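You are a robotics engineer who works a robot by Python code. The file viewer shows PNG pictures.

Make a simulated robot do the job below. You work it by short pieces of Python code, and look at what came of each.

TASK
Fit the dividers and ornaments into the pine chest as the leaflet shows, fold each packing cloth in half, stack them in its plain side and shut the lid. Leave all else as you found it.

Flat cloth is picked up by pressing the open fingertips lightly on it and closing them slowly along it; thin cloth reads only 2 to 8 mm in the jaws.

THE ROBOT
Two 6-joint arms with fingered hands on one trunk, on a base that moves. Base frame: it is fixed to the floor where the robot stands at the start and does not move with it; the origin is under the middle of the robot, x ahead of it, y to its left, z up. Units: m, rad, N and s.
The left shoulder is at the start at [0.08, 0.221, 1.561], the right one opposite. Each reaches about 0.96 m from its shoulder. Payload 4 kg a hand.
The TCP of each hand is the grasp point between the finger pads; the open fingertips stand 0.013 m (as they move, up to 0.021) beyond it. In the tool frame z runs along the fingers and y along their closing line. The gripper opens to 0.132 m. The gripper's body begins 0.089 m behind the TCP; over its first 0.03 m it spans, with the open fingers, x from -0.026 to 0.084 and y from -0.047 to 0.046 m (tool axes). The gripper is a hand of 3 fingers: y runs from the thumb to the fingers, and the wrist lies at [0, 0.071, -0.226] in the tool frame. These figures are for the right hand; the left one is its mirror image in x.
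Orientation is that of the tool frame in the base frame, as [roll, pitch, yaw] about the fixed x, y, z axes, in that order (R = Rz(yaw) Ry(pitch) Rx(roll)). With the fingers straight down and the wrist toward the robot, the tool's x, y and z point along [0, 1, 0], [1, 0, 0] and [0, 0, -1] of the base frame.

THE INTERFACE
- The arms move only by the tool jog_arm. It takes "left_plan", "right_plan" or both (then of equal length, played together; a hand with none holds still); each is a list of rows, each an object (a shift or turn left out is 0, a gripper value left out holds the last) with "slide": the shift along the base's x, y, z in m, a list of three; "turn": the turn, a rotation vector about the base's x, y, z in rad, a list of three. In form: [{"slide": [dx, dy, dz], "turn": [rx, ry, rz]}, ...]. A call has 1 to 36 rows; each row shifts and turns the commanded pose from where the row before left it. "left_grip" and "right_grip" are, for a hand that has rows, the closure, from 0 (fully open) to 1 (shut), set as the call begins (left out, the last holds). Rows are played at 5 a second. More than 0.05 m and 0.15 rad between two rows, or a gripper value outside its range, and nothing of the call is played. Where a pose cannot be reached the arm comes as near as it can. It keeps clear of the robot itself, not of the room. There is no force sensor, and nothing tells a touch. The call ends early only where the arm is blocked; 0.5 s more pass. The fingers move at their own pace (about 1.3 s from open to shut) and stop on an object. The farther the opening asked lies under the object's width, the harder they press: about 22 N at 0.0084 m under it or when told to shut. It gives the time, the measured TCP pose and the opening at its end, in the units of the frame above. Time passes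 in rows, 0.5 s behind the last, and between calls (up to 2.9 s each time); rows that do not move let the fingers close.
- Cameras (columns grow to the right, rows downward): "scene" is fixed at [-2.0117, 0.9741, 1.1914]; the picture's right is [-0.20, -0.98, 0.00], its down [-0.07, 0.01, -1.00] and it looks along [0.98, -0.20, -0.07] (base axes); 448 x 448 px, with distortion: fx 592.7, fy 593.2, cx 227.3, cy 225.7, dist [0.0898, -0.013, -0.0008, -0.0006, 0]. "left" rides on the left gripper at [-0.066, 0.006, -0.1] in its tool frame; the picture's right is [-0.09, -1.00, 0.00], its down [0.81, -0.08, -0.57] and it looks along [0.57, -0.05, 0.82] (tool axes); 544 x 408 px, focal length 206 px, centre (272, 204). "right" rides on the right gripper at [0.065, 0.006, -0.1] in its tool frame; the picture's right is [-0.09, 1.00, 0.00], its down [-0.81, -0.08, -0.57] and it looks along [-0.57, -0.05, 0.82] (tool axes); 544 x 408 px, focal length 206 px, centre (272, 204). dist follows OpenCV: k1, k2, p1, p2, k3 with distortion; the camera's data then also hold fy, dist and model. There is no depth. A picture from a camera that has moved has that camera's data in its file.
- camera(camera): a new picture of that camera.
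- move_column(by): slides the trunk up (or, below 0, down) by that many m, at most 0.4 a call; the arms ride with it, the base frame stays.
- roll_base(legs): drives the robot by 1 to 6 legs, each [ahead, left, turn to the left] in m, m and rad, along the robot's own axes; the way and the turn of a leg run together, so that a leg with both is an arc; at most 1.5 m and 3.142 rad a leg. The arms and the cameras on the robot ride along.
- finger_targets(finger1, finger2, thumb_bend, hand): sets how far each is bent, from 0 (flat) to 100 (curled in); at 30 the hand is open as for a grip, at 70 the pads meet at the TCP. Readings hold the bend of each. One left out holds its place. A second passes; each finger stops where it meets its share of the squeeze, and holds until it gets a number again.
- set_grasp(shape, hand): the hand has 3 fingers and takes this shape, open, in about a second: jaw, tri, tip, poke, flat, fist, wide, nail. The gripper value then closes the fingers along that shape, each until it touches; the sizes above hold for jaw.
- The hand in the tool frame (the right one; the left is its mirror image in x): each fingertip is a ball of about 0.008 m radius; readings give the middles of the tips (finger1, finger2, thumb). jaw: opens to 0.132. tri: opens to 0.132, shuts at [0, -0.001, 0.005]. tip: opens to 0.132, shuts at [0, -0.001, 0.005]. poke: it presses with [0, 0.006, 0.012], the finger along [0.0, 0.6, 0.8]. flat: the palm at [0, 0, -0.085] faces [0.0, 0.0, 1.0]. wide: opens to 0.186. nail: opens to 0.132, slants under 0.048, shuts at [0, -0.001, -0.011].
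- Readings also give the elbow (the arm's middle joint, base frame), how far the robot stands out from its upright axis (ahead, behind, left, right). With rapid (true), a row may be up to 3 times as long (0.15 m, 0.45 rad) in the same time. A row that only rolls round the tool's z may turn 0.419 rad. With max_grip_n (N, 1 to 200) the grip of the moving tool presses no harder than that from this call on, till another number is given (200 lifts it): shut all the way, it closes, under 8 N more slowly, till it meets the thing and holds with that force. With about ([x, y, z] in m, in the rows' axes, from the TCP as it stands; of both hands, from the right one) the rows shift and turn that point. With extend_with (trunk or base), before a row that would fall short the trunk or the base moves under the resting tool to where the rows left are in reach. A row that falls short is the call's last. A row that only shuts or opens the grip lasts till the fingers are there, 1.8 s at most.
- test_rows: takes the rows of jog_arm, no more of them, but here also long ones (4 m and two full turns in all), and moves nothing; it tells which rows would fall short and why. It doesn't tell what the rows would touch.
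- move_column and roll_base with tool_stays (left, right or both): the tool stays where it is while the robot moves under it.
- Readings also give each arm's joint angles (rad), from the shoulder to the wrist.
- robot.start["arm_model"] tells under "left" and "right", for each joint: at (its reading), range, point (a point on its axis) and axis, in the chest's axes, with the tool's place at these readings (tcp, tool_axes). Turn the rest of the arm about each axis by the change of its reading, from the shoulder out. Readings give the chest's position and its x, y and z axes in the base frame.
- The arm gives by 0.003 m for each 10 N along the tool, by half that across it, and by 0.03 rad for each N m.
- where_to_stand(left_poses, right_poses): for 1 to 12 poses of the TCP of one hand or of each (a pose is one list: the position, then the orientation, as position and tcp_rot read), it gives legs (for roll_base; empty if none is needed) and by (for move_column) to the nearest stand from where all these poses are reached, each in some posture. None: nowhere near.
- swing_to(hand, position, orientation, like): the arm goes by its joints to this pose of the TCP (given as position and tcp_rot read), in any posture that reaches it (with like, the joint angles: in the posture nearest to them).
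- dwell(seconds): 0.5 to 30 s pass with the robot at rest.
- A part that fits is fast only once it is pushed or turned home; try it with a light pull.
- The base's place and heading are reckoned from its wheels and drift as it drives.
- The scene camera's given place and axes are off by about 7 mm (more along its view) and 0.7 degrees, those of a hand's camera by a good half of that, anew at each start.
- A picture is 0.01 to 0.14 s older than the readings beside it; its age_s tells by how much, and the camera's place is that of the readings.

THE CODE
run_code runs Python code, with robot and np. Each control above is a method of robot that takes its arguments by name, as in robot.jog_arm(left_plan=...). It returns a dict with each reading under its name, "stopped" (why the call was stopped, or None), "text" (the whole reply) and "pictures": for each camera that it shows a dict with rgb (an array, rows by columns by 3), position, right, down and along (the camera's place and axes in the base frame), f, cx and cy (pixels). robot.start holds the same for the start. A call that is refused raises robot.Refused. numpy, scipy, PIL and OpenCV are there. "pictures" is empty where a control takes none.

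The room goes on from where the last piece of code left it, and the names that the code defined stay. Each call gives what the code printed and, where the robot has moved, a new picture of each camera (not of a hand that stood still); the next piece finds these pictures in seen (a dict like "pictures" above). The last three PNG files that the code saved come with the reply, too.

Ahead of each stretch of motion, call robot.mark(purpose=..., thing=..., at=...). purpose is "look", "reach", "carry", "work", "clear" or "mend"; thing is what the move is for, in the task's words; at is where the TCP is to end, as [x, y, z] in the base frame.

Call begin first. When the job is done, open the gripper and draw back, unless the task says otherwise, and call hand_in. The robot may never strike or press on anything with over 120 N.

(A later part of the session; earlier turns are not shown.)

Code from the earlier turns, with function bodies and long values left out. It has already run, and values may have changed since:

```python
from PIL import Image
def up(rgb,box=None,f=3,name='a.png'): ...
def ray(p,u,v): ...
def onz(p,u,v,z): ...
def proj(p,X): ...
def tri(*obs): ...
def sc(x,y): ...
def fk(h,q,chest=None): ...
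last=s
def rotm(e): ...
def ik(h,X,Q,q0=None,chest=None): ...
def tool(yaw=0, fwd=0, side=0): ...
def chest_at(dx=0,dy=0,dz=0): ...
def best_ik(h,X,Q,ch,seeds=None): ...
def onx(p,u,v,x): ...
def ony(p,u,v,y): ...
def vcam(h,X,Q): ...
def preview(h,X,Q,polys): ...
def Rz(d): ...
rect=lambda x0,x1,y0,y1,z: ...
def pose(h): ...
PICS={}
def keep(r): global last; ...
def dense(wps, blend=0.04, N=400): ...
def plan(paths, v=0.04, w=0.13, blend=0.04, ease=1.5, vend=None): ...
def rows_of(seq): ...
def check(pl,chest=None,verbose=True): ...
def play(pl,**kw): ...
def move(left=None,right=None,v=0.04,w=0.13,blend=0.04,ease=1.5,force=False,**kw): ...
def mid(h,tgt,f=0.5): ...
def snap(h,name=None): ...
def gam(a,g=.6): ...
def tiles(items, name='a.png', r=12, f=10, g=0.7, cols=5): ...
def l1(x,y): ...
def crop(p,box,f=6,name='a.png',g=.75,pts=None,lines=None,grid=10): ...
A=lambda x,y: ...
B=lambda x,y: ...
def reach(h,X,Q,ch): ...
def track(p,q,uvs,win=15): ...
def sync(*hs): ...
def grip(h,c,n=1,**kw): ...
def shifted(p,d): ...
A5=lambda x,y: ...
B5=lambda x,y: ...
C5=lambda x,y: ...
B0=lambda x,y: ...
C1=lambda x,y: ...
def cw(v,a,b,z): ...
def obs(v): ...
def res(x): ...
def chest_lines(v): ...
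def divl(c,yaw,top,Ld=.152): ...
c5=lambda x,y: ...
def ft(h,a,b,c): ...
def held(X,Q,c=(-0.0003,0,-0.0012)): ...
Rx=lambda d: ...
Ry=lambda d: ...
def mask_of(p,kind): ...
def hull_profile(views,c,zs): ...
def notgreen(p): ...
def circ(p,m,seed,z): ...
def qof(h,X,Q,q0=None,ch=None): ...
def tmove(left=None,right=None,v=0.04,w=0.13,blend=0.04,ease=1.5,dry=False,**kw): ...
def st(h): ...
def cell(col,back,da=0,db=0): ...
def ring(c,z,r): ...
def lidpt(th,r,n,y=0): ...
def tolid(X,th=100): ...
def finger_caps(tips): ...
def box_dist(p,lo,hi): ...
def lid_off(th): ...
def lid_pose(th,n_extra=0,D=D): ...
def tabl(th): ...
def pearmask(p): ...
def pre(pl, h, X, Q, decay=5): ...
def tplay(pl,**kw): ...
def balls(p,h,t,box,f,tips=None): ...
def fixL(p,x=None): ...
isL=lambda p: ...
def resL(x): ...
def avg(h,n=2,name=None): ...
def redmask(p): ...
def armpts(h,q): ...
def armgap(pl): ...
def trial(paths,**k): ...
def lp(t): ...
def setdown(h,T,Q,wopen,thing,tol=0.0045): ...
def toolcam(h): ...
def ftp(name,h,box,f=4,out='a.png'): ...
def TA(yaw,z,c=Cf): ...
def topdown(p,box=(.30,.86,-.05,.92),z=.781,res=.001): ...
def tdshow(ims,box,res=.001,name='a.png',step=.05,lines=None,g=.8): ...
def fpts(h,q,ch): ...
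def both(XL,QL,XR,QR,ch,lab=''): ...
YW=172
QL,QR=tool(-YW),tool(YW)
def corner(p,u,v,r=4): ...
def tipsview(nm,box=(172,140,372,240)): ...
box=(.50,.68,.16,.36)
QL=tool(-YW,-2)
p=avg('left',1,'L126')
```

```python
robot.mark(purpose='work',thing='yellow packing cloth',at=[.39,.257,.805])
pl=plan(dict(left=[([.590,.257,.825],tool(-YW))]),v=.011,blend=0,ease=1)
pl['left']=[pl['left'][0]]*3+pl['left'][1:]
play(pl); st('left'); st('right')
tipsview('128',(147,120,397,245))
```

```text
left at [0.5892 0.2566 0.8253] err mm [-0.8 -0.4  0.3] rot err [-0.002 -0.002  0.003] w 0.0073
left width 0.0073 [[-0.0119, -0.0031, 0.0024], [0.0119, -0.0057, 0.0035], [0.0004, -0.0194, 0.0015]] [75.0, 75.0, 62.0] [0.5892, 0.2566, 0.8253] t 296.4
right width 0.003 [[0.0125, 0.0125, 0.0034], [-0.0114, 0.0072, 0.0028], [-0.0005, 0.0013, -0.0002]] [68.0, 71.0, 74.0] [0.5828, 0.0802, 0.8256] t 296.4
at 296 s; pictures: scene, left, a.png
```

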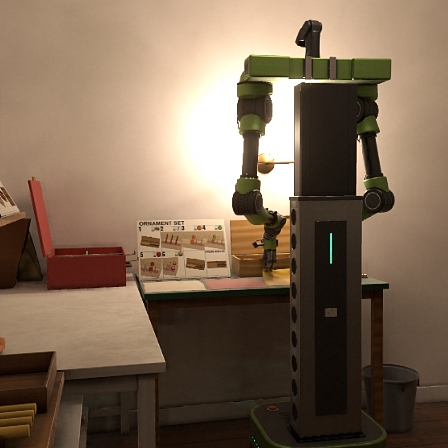

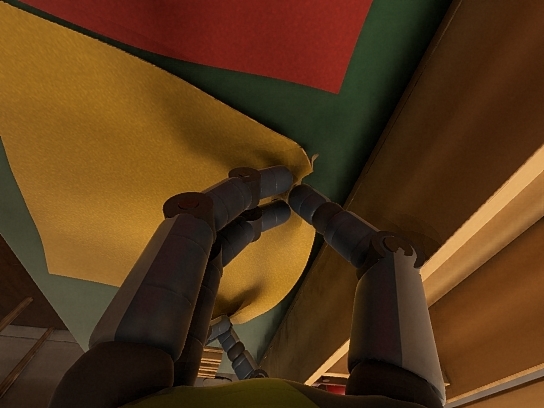

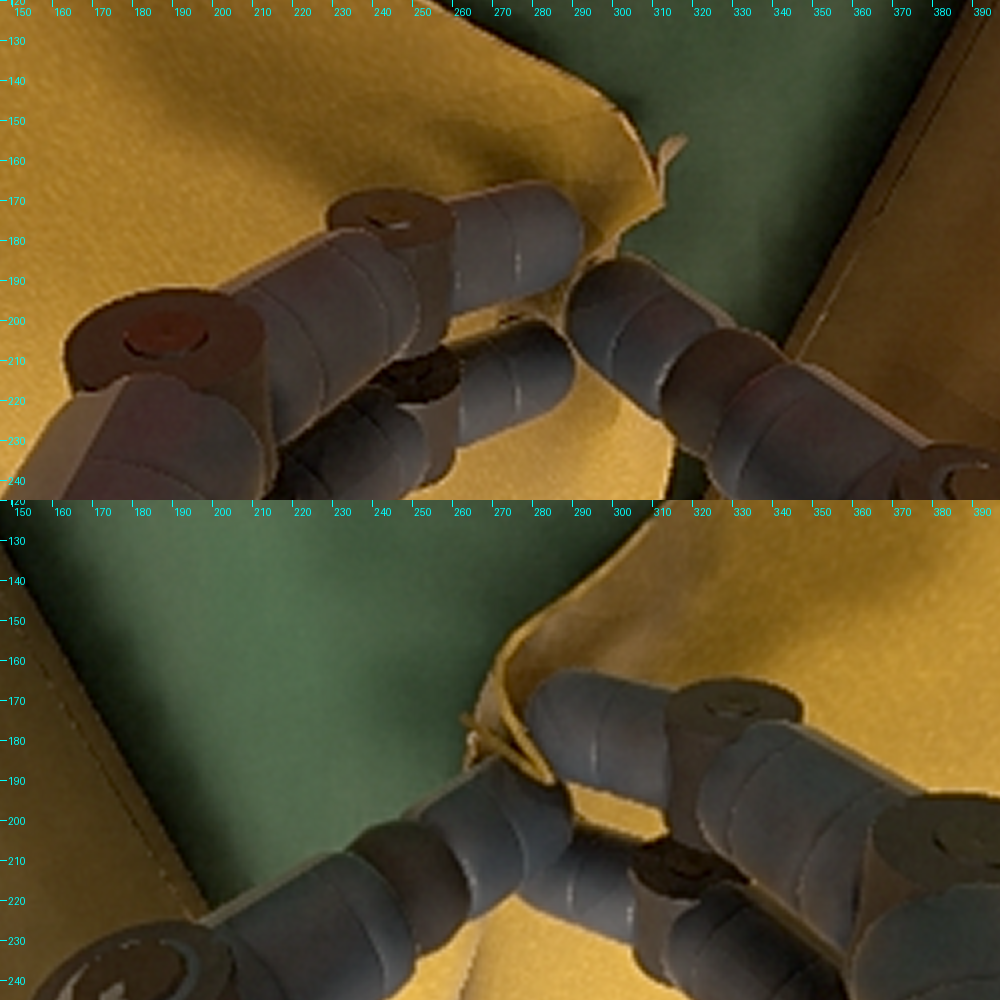

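```python
QL,QR=tool(-YW),tool(YW)
def two(pts,yl,yr,dl=0,dr=0,QL=None,QR=None):
    QL=tool(-YW) if QL is None else QL; QR=tool(YW) if QR is None else QR
    yl=np.broadcast_to(yl,len(pts)); yr=np.broadcast_to(yr,len(pts))
    return dict(left=[([x+dl,a,z],QL) for (x,z),a in zip(pts,yl)],right=[([x+dr,a,z],QR) for (x,z),a in zip(pts,yr)])
P=two([(.56,.862),(.50,.88),(.455,.862)],[.262,.268,.269],[.081,.082,.083],dl=-.004,dr=0)
pl=trial(P,v=.02,blend=.03); play(pl); st('left'); st('right')
pL=avg('left',2,'L129'); pR=avg('right',2,'R129')
box=(.33,.62,.0,.36)
ims=[tdshow(topdown(p,box,res=.0005),box,res=.0005,name=None,step=.02) for p in (pL,pR)]
im=Image.new('RGB',(ims[0].width,ims[0].height*2))
for i,t in enumerate(ims): im.paste(t,(0,t.height*i))
im.save('a.png')
```

```text
left 10 rows, worst ik 0.0 min [-1.09 -0.62  1.74 -0.69 -1.23 -2.18] max [-0.6  -0.32  2.05 -0.56 -0.95 -1.74]
right 10 rows, worst ik 0.0 min [-1.11 -0.57  1.75 -0.69 -1.27 -2.16] max [-0.62 -0.33  2.03 -0.57 -0.96 -1.73]
in reach
left at [0.45   0.2693 0.8626] err mm [-1.   0.3  0.6] rot err [-0.001 -0.004  0.002] w 0.0073
right at [0.4553 0.0834 0.8622] err mm [0.3 0.4 0.2] rot err [-0.    -0.004  0.007] w 0.003
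left width 0.0073 [[-0.0119, -0.0031, 0.0024], [0.0122, -0.0047, 0.0032], [0.0004, -0.0194, 0.0015]] [75.0, 75.0, 62.0] [0.45, 0.2693, 0.8626] t 298.9
right width 0.003 [[0.0125, 0.0125, 0.0034], [-0.0114, 0.0072, 0.0028], [-0.0005, 0.0013, -0.0002]] [68.0, 71.0, 74.0] [0.4553, 0.0834, 0.8622] t 298.9
at 299 s; pictures: scene, right, left, a.png
```

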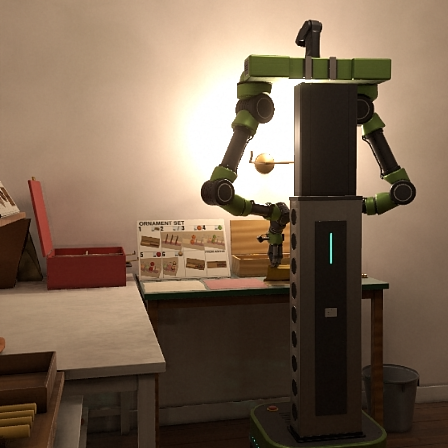

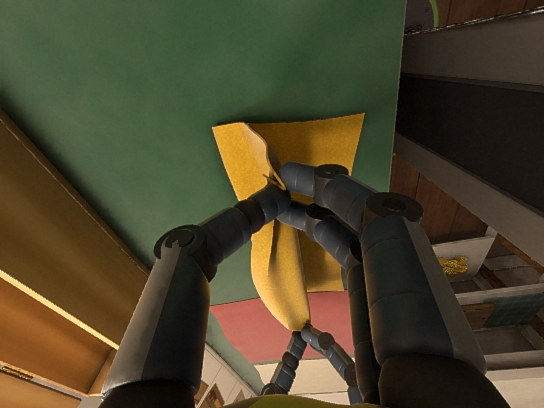

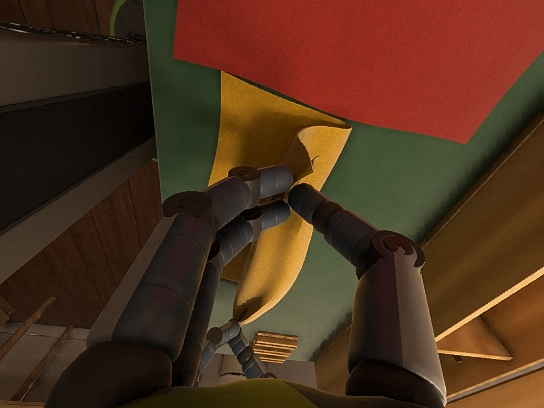

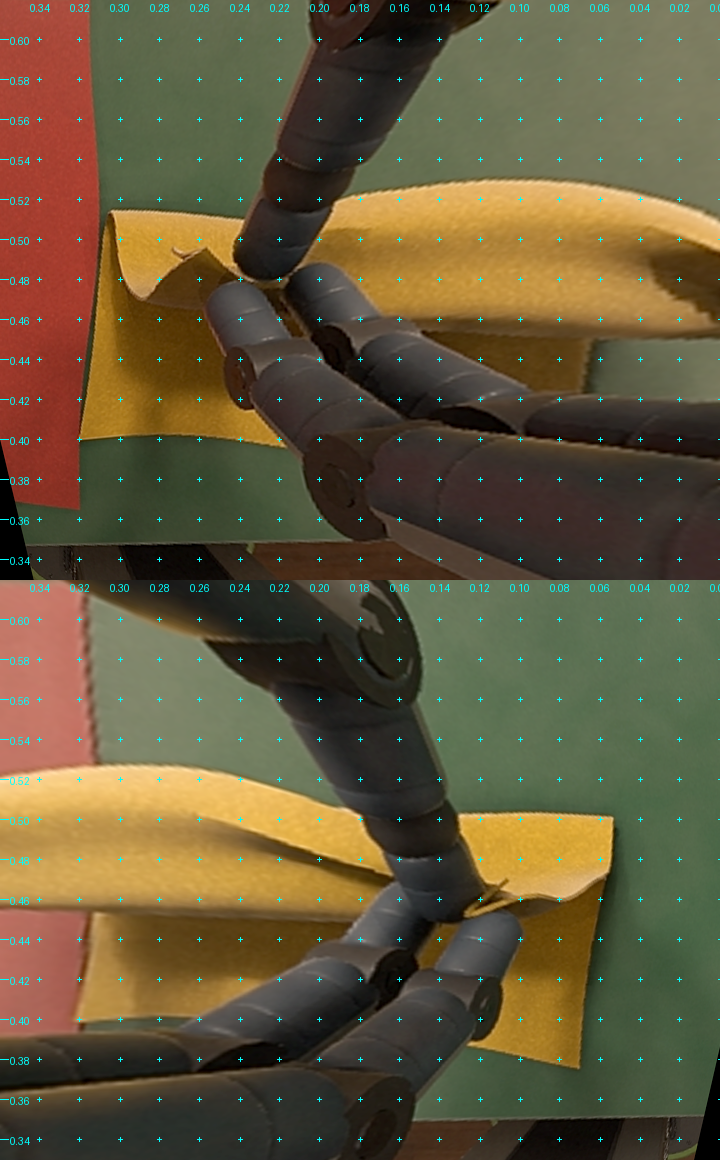

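```python
QL,QR=tool(-YW-5),tool(YW-5)
P=dict(left=[([.432,.281,.84],QL),([.421,.288,.806],QL)],right=[([.425,.092,.84],QR),([.406,.098,.806],QR)])
pl=trial(P,v=.014,blend=.015); play(pl); st('left'); st('right')
def tops(nm,box,res=.0005,z=.783,n=2):
    pL=avg('left',n,'L'+nm); pR=avg('right',n,'R'+nm)
    ims=[tdshow(topdown(p,box,res=res,z=z),box,res=res,name=None,step=.02) for p in (pL,pR)]
    im=Image.new('RGB',(ims[0].width,ims[0].height*2))
    for i,t in enumerate(ims): im.paste(t,(0,t.height*i))
    im.save('a.png')
tops('130',(.33,.57,.0,.36),res=.0004)
```

```text
left 8 rows, worst ik 0.0 min [-1.22 -0.66  1.87 -0.75 -1.23 -1.74] max [-1.08 -0.62  2.03 -0.69 -1.12 -1.56]
right 8 rows, worst ik 0.0 min [-1.43 -0.57  1.81 -0.71 -1.41 -1.74] max [-1.11 -0.51  2.01 -0.69 -1.27 -1.33]
in reach
left at [0.4203 0.2872 0.8068] err mm [-0.7 -0.8  0.8] rot err [-0.003 -0.004 -0.002] w 0.0073
right at [0.4058 0.0987 0.8067] err mm [-0.2  0.7  0.7] rot err [ 0.002 -0.004  0.004] w 0.003
left width 0.0073 [[-0.0119, -0.0031, 0.0024], [0.0122, -0.0047, 0.0032], [0.0004, -0.0194, 0.0015]] [75.0, 75.0, 62.0] [0.4203, 0.2872, 0.8068] t 301.0
right width 0.003 [[0.0125, 0.0125, 0.0034], [-0.0114, 0.0072, 0.0028], [-0.0005, 0.0013, -0.0002]] [68.0, 71.0, 74.0] [0.4058, 0.0987, 0.8067] t 301.0
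at 301 s; pictures: scene, right, left, a.png
```

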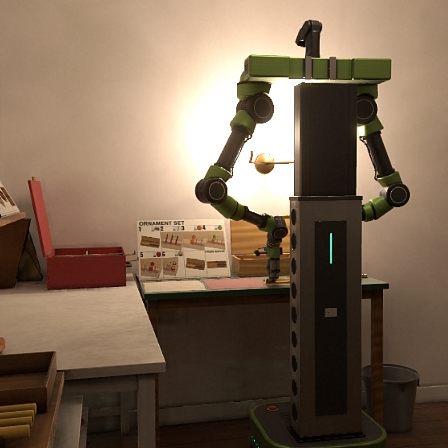

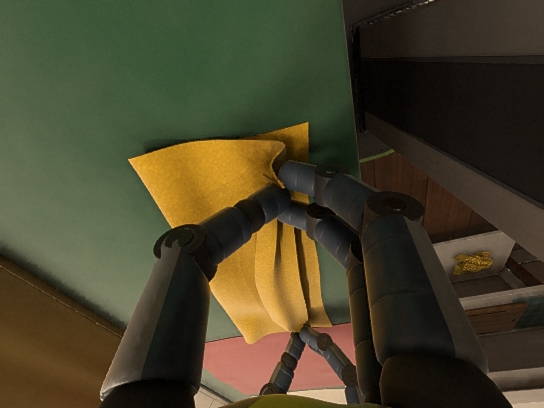

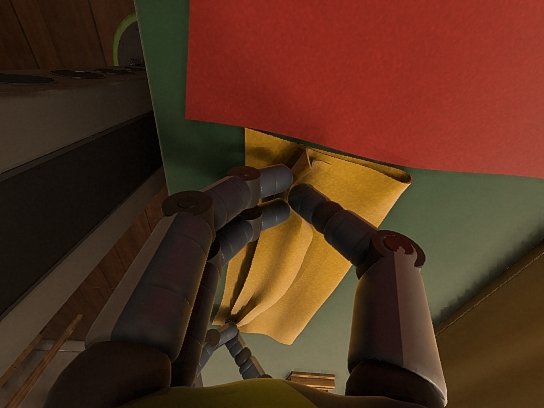

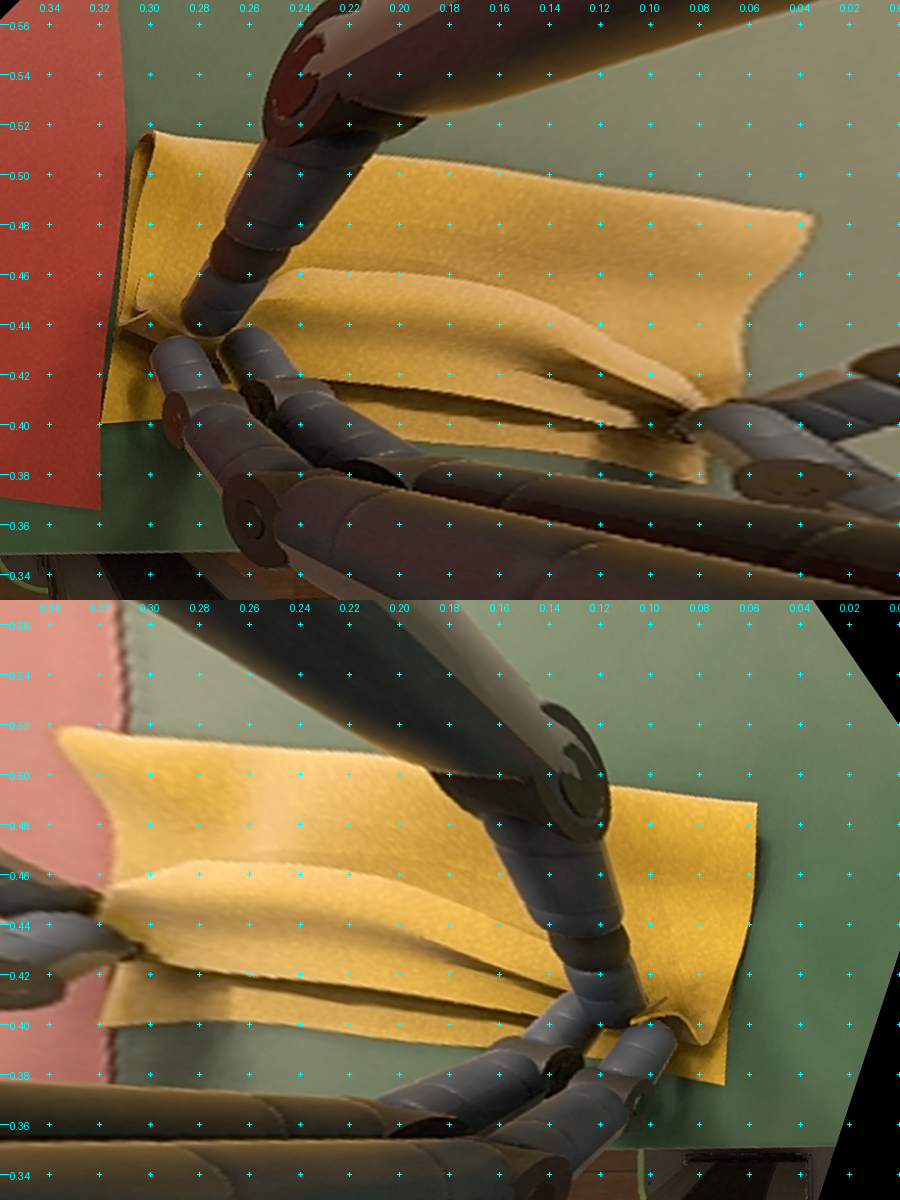

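```python
robot.mark(purpose='clear',thing='yellow packing cloth',at=[.36,.098,.85])
P=dict(left=[([.417,.288,.8025],QL),([.368,.292,.8025],QL),([.365,.292,.85],tool(-YW))],right=[([.402,.098,.8025],QR),([.353,.102,.8025],QR),([.362,.10,.85],tool(YW))])
pl=trial(P,v=[.002,.012,.025],blend=.008,ease=1)
print(np.array([x for x,q in pl['right']]).round(3))
play(pl,left_grip=1-.03/.1318,right_grip=1-.03/.1318); st('left'); st('right')
tops('131',(.33,.57,.0,.36),res=.0004)
```

```text
left 10 rows, worst ik 0.0 min [-1.74 -0.71  1.86 -0.75 -1.57 -1.56] max [-1.22 -0.65  2.03 -0.66 -1.12 -1.18]
right 10 rows, worst ik 0.0 min [-1.73 -0.56  1.79 -0.7  -1.61 -1.33] max [-1.43 -0.5   1.97 -0.64 -1.41 -1.13]
in reach
[[0.406 0.098 0.806]
 [0.405 0.098 0.805]
 [0.404 0.098 0.804]
 [0.402 0.098 0.803]
 [0.397 0.098 0.803]
 [0.385 0.099 0.802]
 [0.374 0.1   0.802]
 [0.362 0.101 0.802]
 [0.355 0.102 0.813]
 [0.36  0.101 0.838]
 [0.362 0.1   0.85 ]]
left at [0.3645 0.2929 0.8503] err mm [-0.5  0.9  0.3] rot err [ 0.    -0.002  0.002] w 0.0301
right at [0.3623 0.1003 0.8507] err mm [0.3 0.3 0.7] rot err [ 0.002 -0.004  0.003] w 0.0304
left width 0.0301 [[-0.0118, 0.0233, 0.0053], [0.0117, 0.0232, 0.0056], [0.0001, -0.024, 0.0045]] [61.0, 61.0, 60.0] [0.3645, 0.2929, 0.8503] t 303.6
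right width 0.0304 [[0.012, 0.0227, 0.0056], [-0.0118, 0.0232, 0.0049], [0.0, -0.0244, 0.0039]] [61.0, 61.0, 61.0] [0.3623, 0.1003, 0.8507] t 303.6
at 304 s; pictures: scene, right, left, a.png
```

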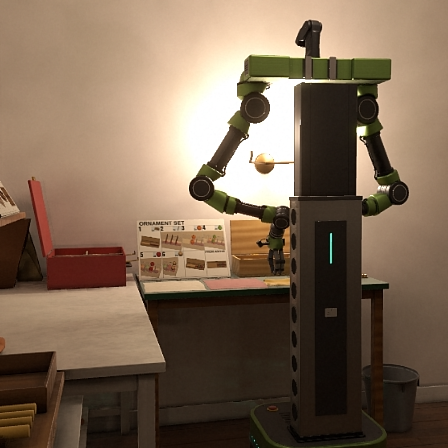

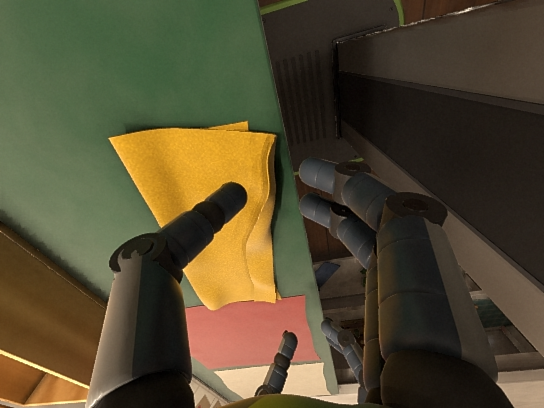

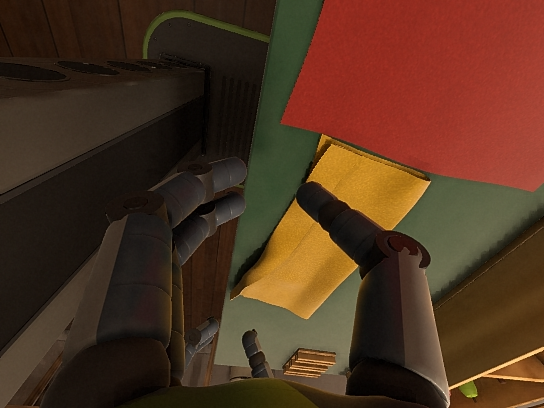

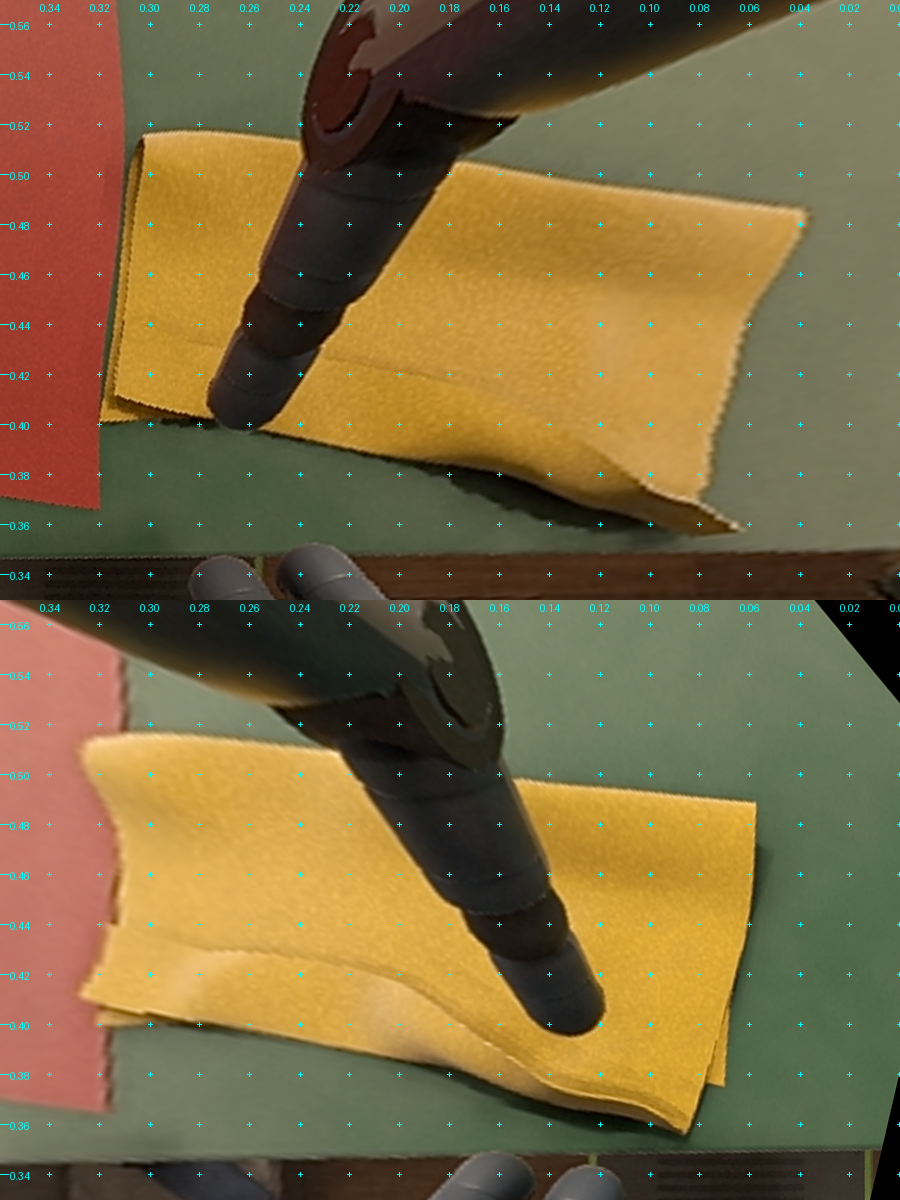

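```python
tops('132',(.33,.57,.0,.36),res=.0004)
im=Image.new('RGB',(1000,1000))
im.paste(crop(PICS['L132'],(210,110,450,330),2.2,None),(0,0)); im.paste(crop(PICS['R132'],(90,100,330,320),2.2,None),(0,500)); im.save('b.png')
print(robot.camera(camera='left')['clock'])
```

```text
Traceback (most recent call last):
  File "code132", line 4, in <module>
    print(robot.camera(camera='left')['clock'])
          ~~~~~~~~~~~~~~~~~~~~~~~~~~~^^^^^^^^^
KeyError: 'clock'
at 304 s; pictures: a.png, b.png
```

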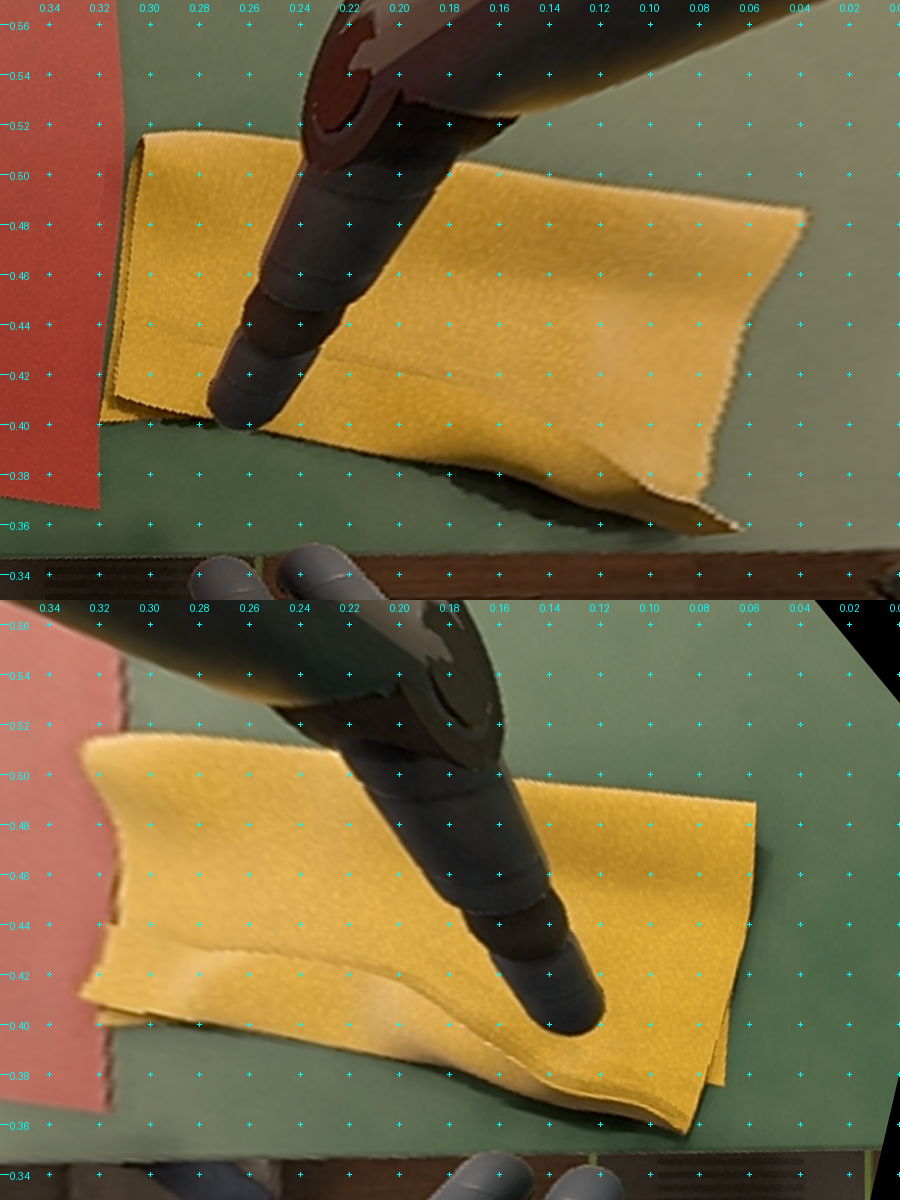

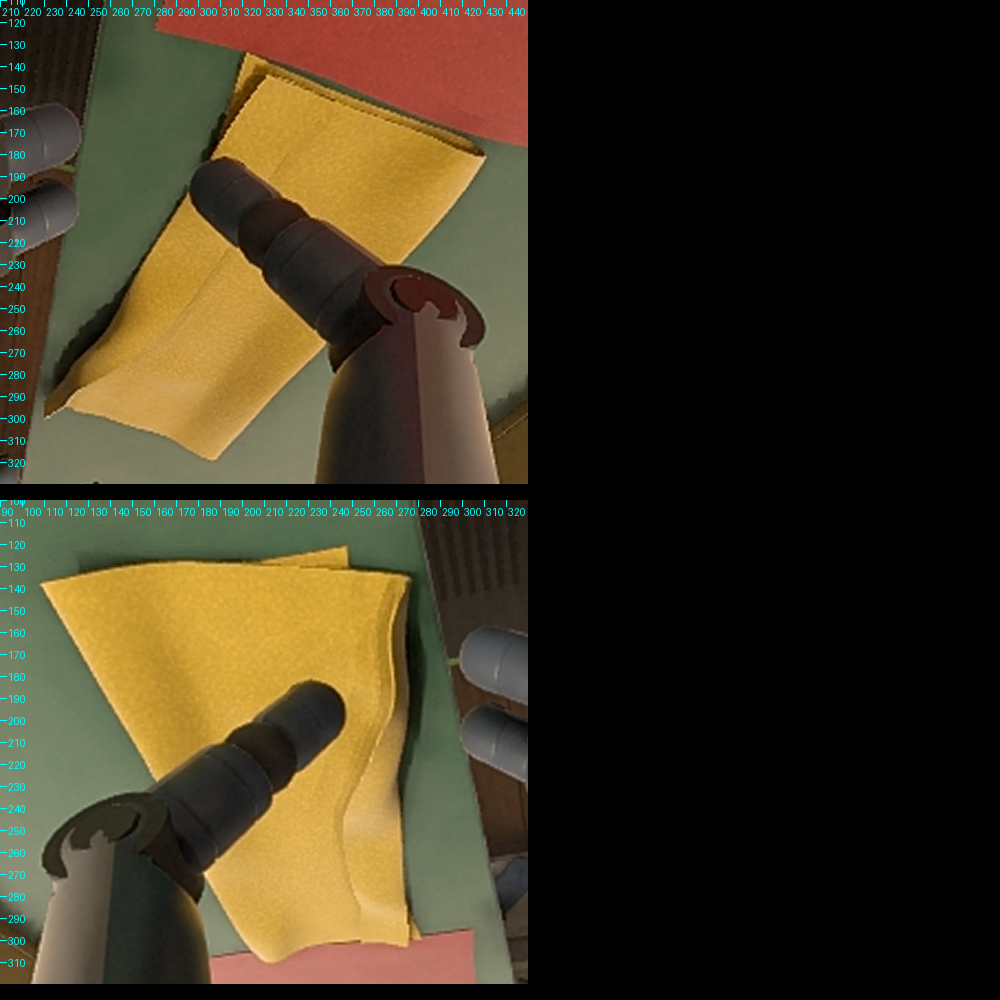

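```python
p=avg('left',6,'L133')
crop(p,(300,125,440,215),7.5,'a.png',g=.8)
crop(PICS['L130'],(235,115,425,205),5.6,'b.png',g=.8)
crop(PICS['R130'],(120,110,330,230),5,'c.png',g=.8)
```

```text
at 304 s; pictures: a.png, b.png, c.png
```

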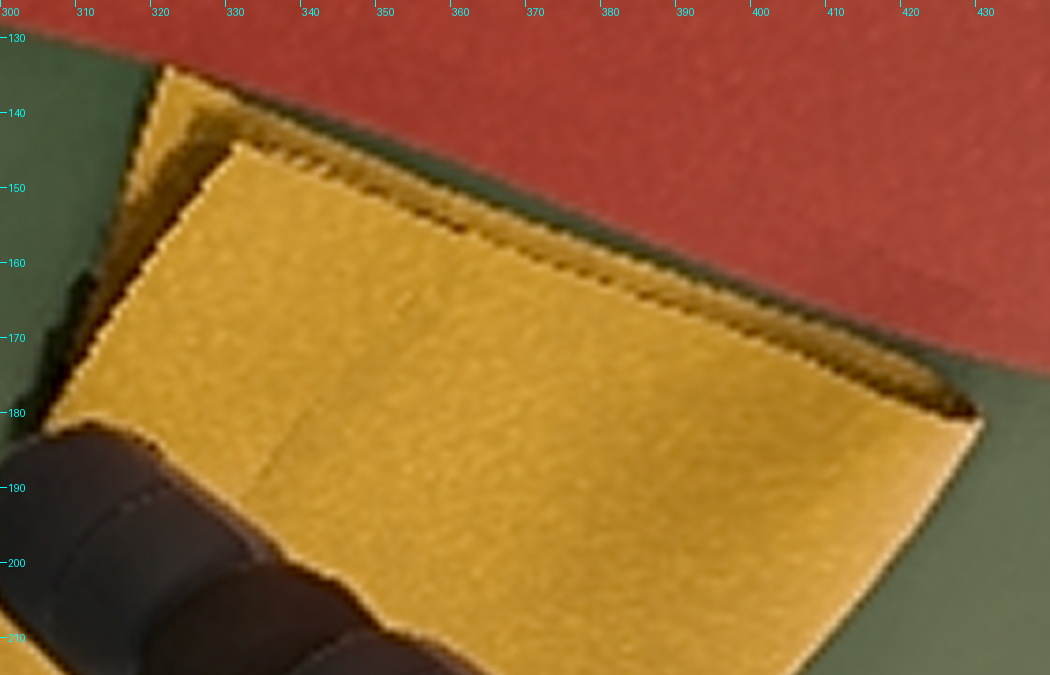

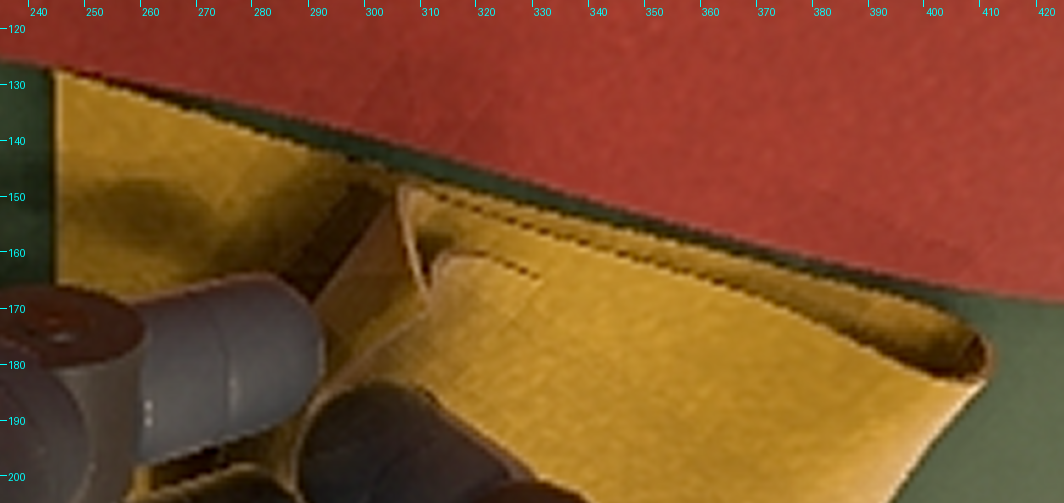

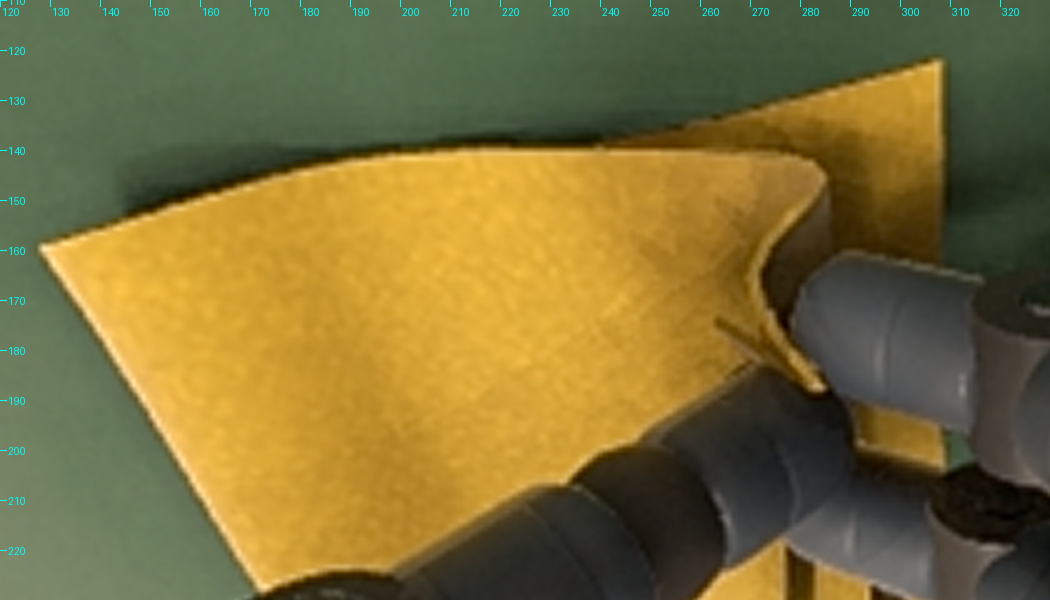

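```python
for bx,by in((.15,.49),(.20,.49),(.15,.52)):
    ch=chest_at(bx,by,-.055); print('base',bx,by)
    for nm,yl,yr,wl,wr in(('red',.538,.342,-175,172),('white',.803,.607,-160,180),('white',.803,.607,-170,185)):
        for x,z in((.50,.793),(.48,.93),(.59,.80)):
            both([x,yl,z],tool(wl),[x,yr,z],tool(wr),ch,f'{nm} {x} {z}')
```

```text
base 0.15 0.49
red 0.5 0.793 L [-0.74 -0.25  1.59 -0.63 -0.93 -2.04] 0.0 R [-0.4  -0.38  1.69 -0.5  -0.75 -2.33] 0.0 gap 0.18
red 0.48 0.93 L [-0.79 -0.35  2.07 -0.54 -1.28 -2.23] 0.0 R [-0.43 -0.5   2.17 -0.4  -1.09 -2.49] 0.0 gap 0.18
red 0.59 0.8 L [-0.56 -0.07  1.44 -0.53 -0.86 -2.25] 0.0 R [-0.28 -0.17  1.54 -0.39 -0.76 -2.52] 0.0 gap 0.18
white 0.5 0.793 L [ 0.28 -0.39  1.69 -0.11 -0.61 -3.  ] 0.007 R [-1.04  0.08  1.25 -0.69 -1.05 -1.83] 0.0 gap 0.156
white 0.48 0.93 L [ 0.26 -0.51  2.18 -0.12 -0.97 -3.  ] 0.016 R [-1.09  0.    1.75 -0.61 -1.41 -2.06] 0.0 gap 0.147
white 0.59 0.8 L [ 0.23 -0.18  1.55 -0.12 -0.68 -2.95] 0.0 R [-0.87  0.23  1.08 -0.65 -0.93 -1.98] 0.0 gap 0.167
white 0.5 0.793 L [ 0.18 -0.4   1.69 -0.17 -0.59 -3.  ] 0.037 R [-1.03  0.06  1.27 -0.67 -1.   -1.92] 0.0 gap 0.145
white 0.48 0.93 L [ 0.14 -0.54  2.18 -0.16 -0.94 -3.  ] 0.046 R [-1.08 -0.01  1.77 -0.58 -1.36 -2.14] 0.0 gap 0.136
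white 0.59 0.8 L [ 0.16 -0.18  1.54 -0.14 -0.66 -3.  ] 0.03 R [-0.86  0.22  1.1  -0.62 -0.88 -2.08] 0.0 gap 0.156
base 0.2 0.49
red 0.5 0.793 L [-0.88 -0.34  1.66 -0.68 -1.   -1.89] 0.0 R [-0.51 -0.5   1.76 -0.59 -0.77 -2.17] 0.0 gap 0.18
red 0.48 0.93 L [-0.95 -0.44  2.13 -0.6  -1.34 -2.07] 0.0 R [-0.57 -0.63  2.24 -0.49 -1.1  -2.32] 0.0 gap 0.18
red 0.59 0.8 L [-0.65 -0.18  1.55 -0.58 -0.9  -2.15] 0.0 R [-0.33 -0.3   1.65 -0.44 -0.76 -2.44] 0.0 gap 0.18
white 0.5 0.793 L [ 0.31 -0.51  1.76 -0.13 -0.56 -3.  ] 0.016 R [-1.16  0.02  1.33 -0.7  -1.14 -1.74] 0.0 gap 0.145
white 0.48 0.93 L [ 0.28 -0.65  2.24 -0.13 -0.89 -3.  ] 0.024 R [-1.21 -0.05  1.81 -0.64 -1.49 -1.97] 0.0 gap 0.135
white 0.59 0.8 L [ 0.27 -0.3   1.65 -0.1  -0.66 -3.  ] 0.002 R [-0.96  0.14  1.21 -0.67 -1.01 -1.91] 0.0 gap 0.163
white 0.5 0.793 L [ 0.19 -0.52  1.76 -0.18 -0.54 -3.  ] 0.042 R [-1.15 -0.    1.35 -0.69 -1.08 -1.82] 0.0 gap 0.137
white 0.48 0.93 L [ 0.15 -0.68  2.25 -0.18 -0.86 -3.  ] 0.05 R [-1.2  -0.07  1.82 -0.62 -1.44 -2.04] 0.0 gap 0.13
white 0.59 0.8 L [ 0.17 -0.31  1.65 -0.16 -0.64 -3.  ] 0.034 R [-0.95  0.12  1.22 -0.64 -0.95 -2.01] 0.0 gap 0.15
base 0.15 0.52
red 0.5 0.793 L [-0.81 -0.2   1.55 -0.65 -0.98 -1.97] 0.0 R [-0.26 -0.41  1.71 -0.41 -0.68 -2.51] 0.0 gap 0.18
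red 0.48 0.93 L [-0.87 -0.28  2.02 -0.57 -1.33 -2.17] 0.0 R [-0.29 -0.53  2.19 -0.31 -1.03 -2.64] 0.0 gap 0.18
red 0.59 0.8 L [-0.63 -0.03  1.4  -0.57 -0.89 -2.17] 0.0 R [-0.18 -0.19  1.56 -0.31 -0.72 -2.66] 0.0 gap 0.18
white 0.5 0.793 L [ 0.19 -0.41  1.71 -0.18 -0.62 -2.87] 0.0 R [-1.    0.01  1.34 -0.68 -1.04 -1.88] 0.0 gap 0.169
white 0.48 0.93 L [ 0.21 -0.53  2.19 -0.11 -0.97 -2.97] 0.0 R [-1.05 -0.07  1.82 -0.6  -1.4  -2.1 ] 0.0 gap 0.168
white 0.59 0.8 L [ 0.13 -0.19  1.56 -0.22 -0.7  -2.8 ] 0.0 R [-0.82  0.16  1.17 -0.63 -0.92 -2.04] 0.0 gap 0.171
white 0.5 0.793 L [ 0.14 -0.41  1.7  -0.13 -0.6  -3.  ] 0.019 R [-0.99 -0.01  1.35 -0.65 -0.98 -1.97] 0.0 gap 0.167
white 0.48 0.93 L [ 0.11 -0.55  2.19 -0.13 -0.95 -3.  ] 0.026 R [-1.04 -0.08  1.84 -0.56 -1.34 -2.18] 0.0 gap 0.159
white 0.59 0.8 L [ 0.12 -0.19  1.56 -0.12 -0.67 -3.  ] 0.014 R [-0.81  0.15  1.19 -0.59 -0.87 -2.14] 0.0 gap 0.175
at 304 s; pictures: none, as the robot has not moved
```

```python
ps=avg('scene',3,'S134')
def rect(x0,x1,y0,y1,z): return [[x0,y0,z],[x1,y0,z],[x1,y1,z],[x0,y1,z],[x0,y0,z]]
bx,by=.2337,.1662
a=crop(ps,(120,270,440,448),3.2,None,grid=20,g=.6,lines=[rect(bx-.29,bx+.29,by-.25,by+.25,z-.02) for z in(.24,)]+[[[.39,.79,0],[.39,.79,.7]]])
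b=crop(PICS['S1'],(120,270,440,448),3.2,None,grid=20,g=.6,lines=[rect(-.29,.29,-.25,.25,.22)])
im=Image.new('RGB',(a.width,a.height*2)); im.paste(a,(0,0)); im.paste(b,(0,a.height)); im.save('a.png')
crop(PICS['L133'],(0,0,544,408),2,'b.png',grid=50,g=.5,lines=[np.linspace([bx-.29,by+.25,z],[bx+.29,by+.25,z],10) for z in(.22,.28)]+[np.linspace([bx-.29,by+.25,z],[bx-.29,by,z],10) for z in(.22,.28)])
print(robot.start['text'][:1500])
```

```text
clock: 0.0
left_position: [0.7287, 0.2207, 1.0301]
left_tcp_rot: [2.643, 0.0, 1.571]
left_grip_width: 0.1318
left_shape: jaw
left_bend: [30.0, 30.0, 30.0]
left_fingertips: [[-0.0123, 0.0733, 0.0047], [0.0122, 0.0741, 0.0045], [-0.0003, -0.0751, 0.0034]]
left_joint angles: [0.0, 0.641, 0.0, 0.99, 0.0, -1.824, 0.0]
left_elbow: [0.334, 0.221, 1.282]
right_position: [0.6362, -0.2454, 0.9857]
right_tcp_rot: [-3.142, 0.0, 1.571]
right_grip_width: 0.1318
right_shape: jaw
right_bend: [30.0, 30.0, 30.0]
right_fingertips: [[0.0121, 0.0734, 0.0048], [-0.0128, 0.0742, 0.0045], [-0.0001, -0.0747, 0.0041]]
right_joint angles: [0.038, 0.819, 0.0, 0.513, -0.028, -2.026, -0.042]
right_elbow: [0.38, -0.233, 1.332]
trunk travel left (down, up): [-0.813, 0.027]
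robot x, y, heading: [-0.0017, 0.0027, -0.003]
stands out: [0.81, 0.29, 0.29, 0.3]
chest position: [0.0059, -0.0001, 1.5605]
chest axes: [[1.0, 0.0, -0.0038], [0.0, 1.0, 0.0001], [0.0038, -0.0001, 1.0]]
at 304 s; pictures: a.png, b.png
```

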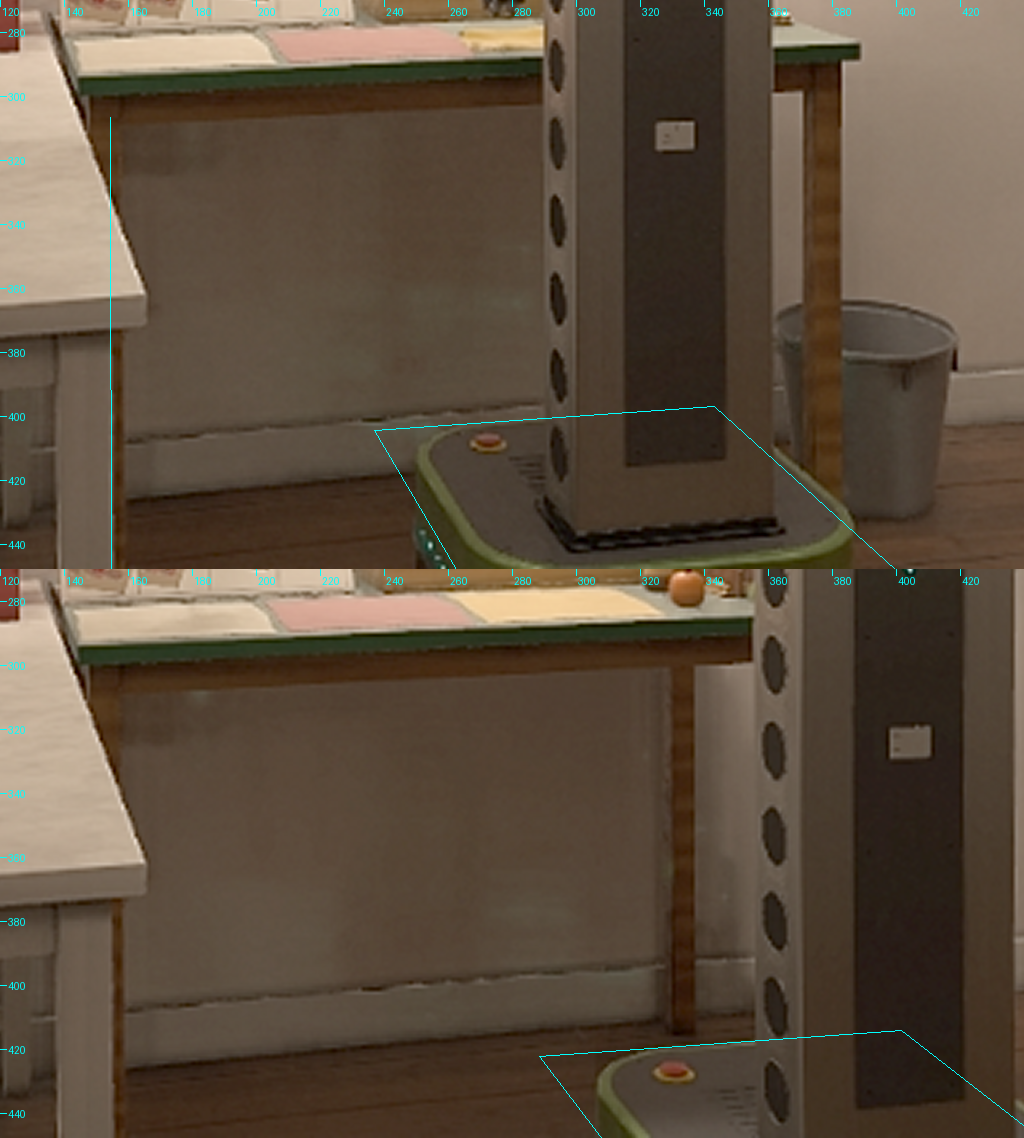

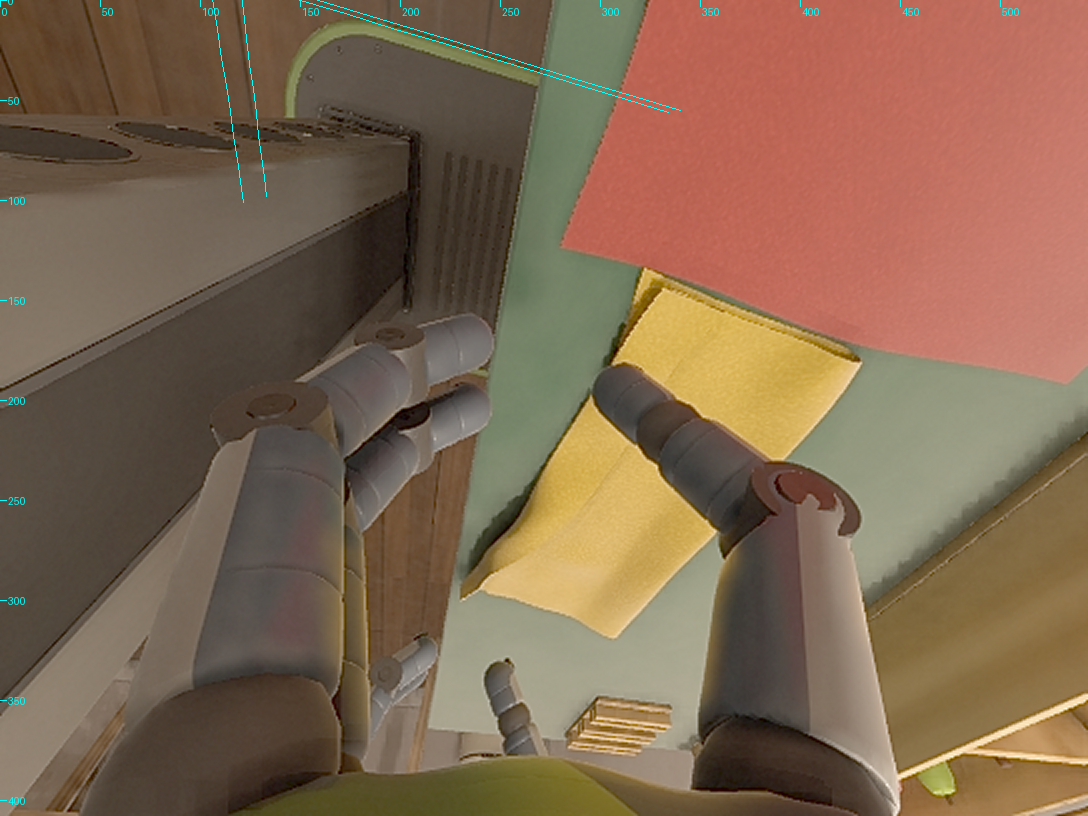

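```python
robot.mark(purpose='reach',thing='red packing cloth',at=[.50,.342,.795])
b=last['robot x, y, heading']; print(b)
r=keep(robot.roll_base(legs=[[.06-b[0],.56-b[1],0]])); print(r['stopped'],last['robot x, y, heading'],last['chest position'])
sync(); print(pose('left')[0],pose('right')[0])
QL,QR=tool(-175,-2),tool(170,-2)
pl=trial(dict(left=[([.44,.56,.885],QL),([.50,.536,.85],QL)],right=[([.44,.365,.885],QR),([.50,.344,.85],QR)]),v=.045,blend=.03); print(armgap(pl))
GO=1-.048/.1318
play(pl,left_grip=GO,right_grip=GO)
tops('135',(.33,.67,.24,.64),res=.0005,z=.780)
```

```text
[0.2337, 0.1662, -0.0]
None [0.0635, 0.5574, 0.002] [0.0676, 0.5543, 1.5053]
[0.1942 0.6805 0.8502] [0.1921 0.4879 0.8503]
left 10 rows, worst ik 0.0 min [-1.75 -0.71  1.51 -0.7  -1.58 -2.22] max [-0.7   0.02  2.03 -0.51 -1.08 -1.17]
right 10 rows, worst ik 0.0 min [-1.7  -0.64  1.74 -0.7  -1.62 -2.82] max [-0.08 -0.22  2.05 -0.2  -0.89 -1.26]
in reach
0.173
left at [0.4992 0.5371 0.8498] err mm [-0.8  1.1 -0.2] rot err [-0.001 -0.001  0.002] w 0.0474
right at [0.4992 0.3457 0.8502] err mm [-0.8  1.7  0.2] rot err [-0.003  0.001  0.002] w 0.048
at 309 s; pictures: scene, right, left, a.png
```

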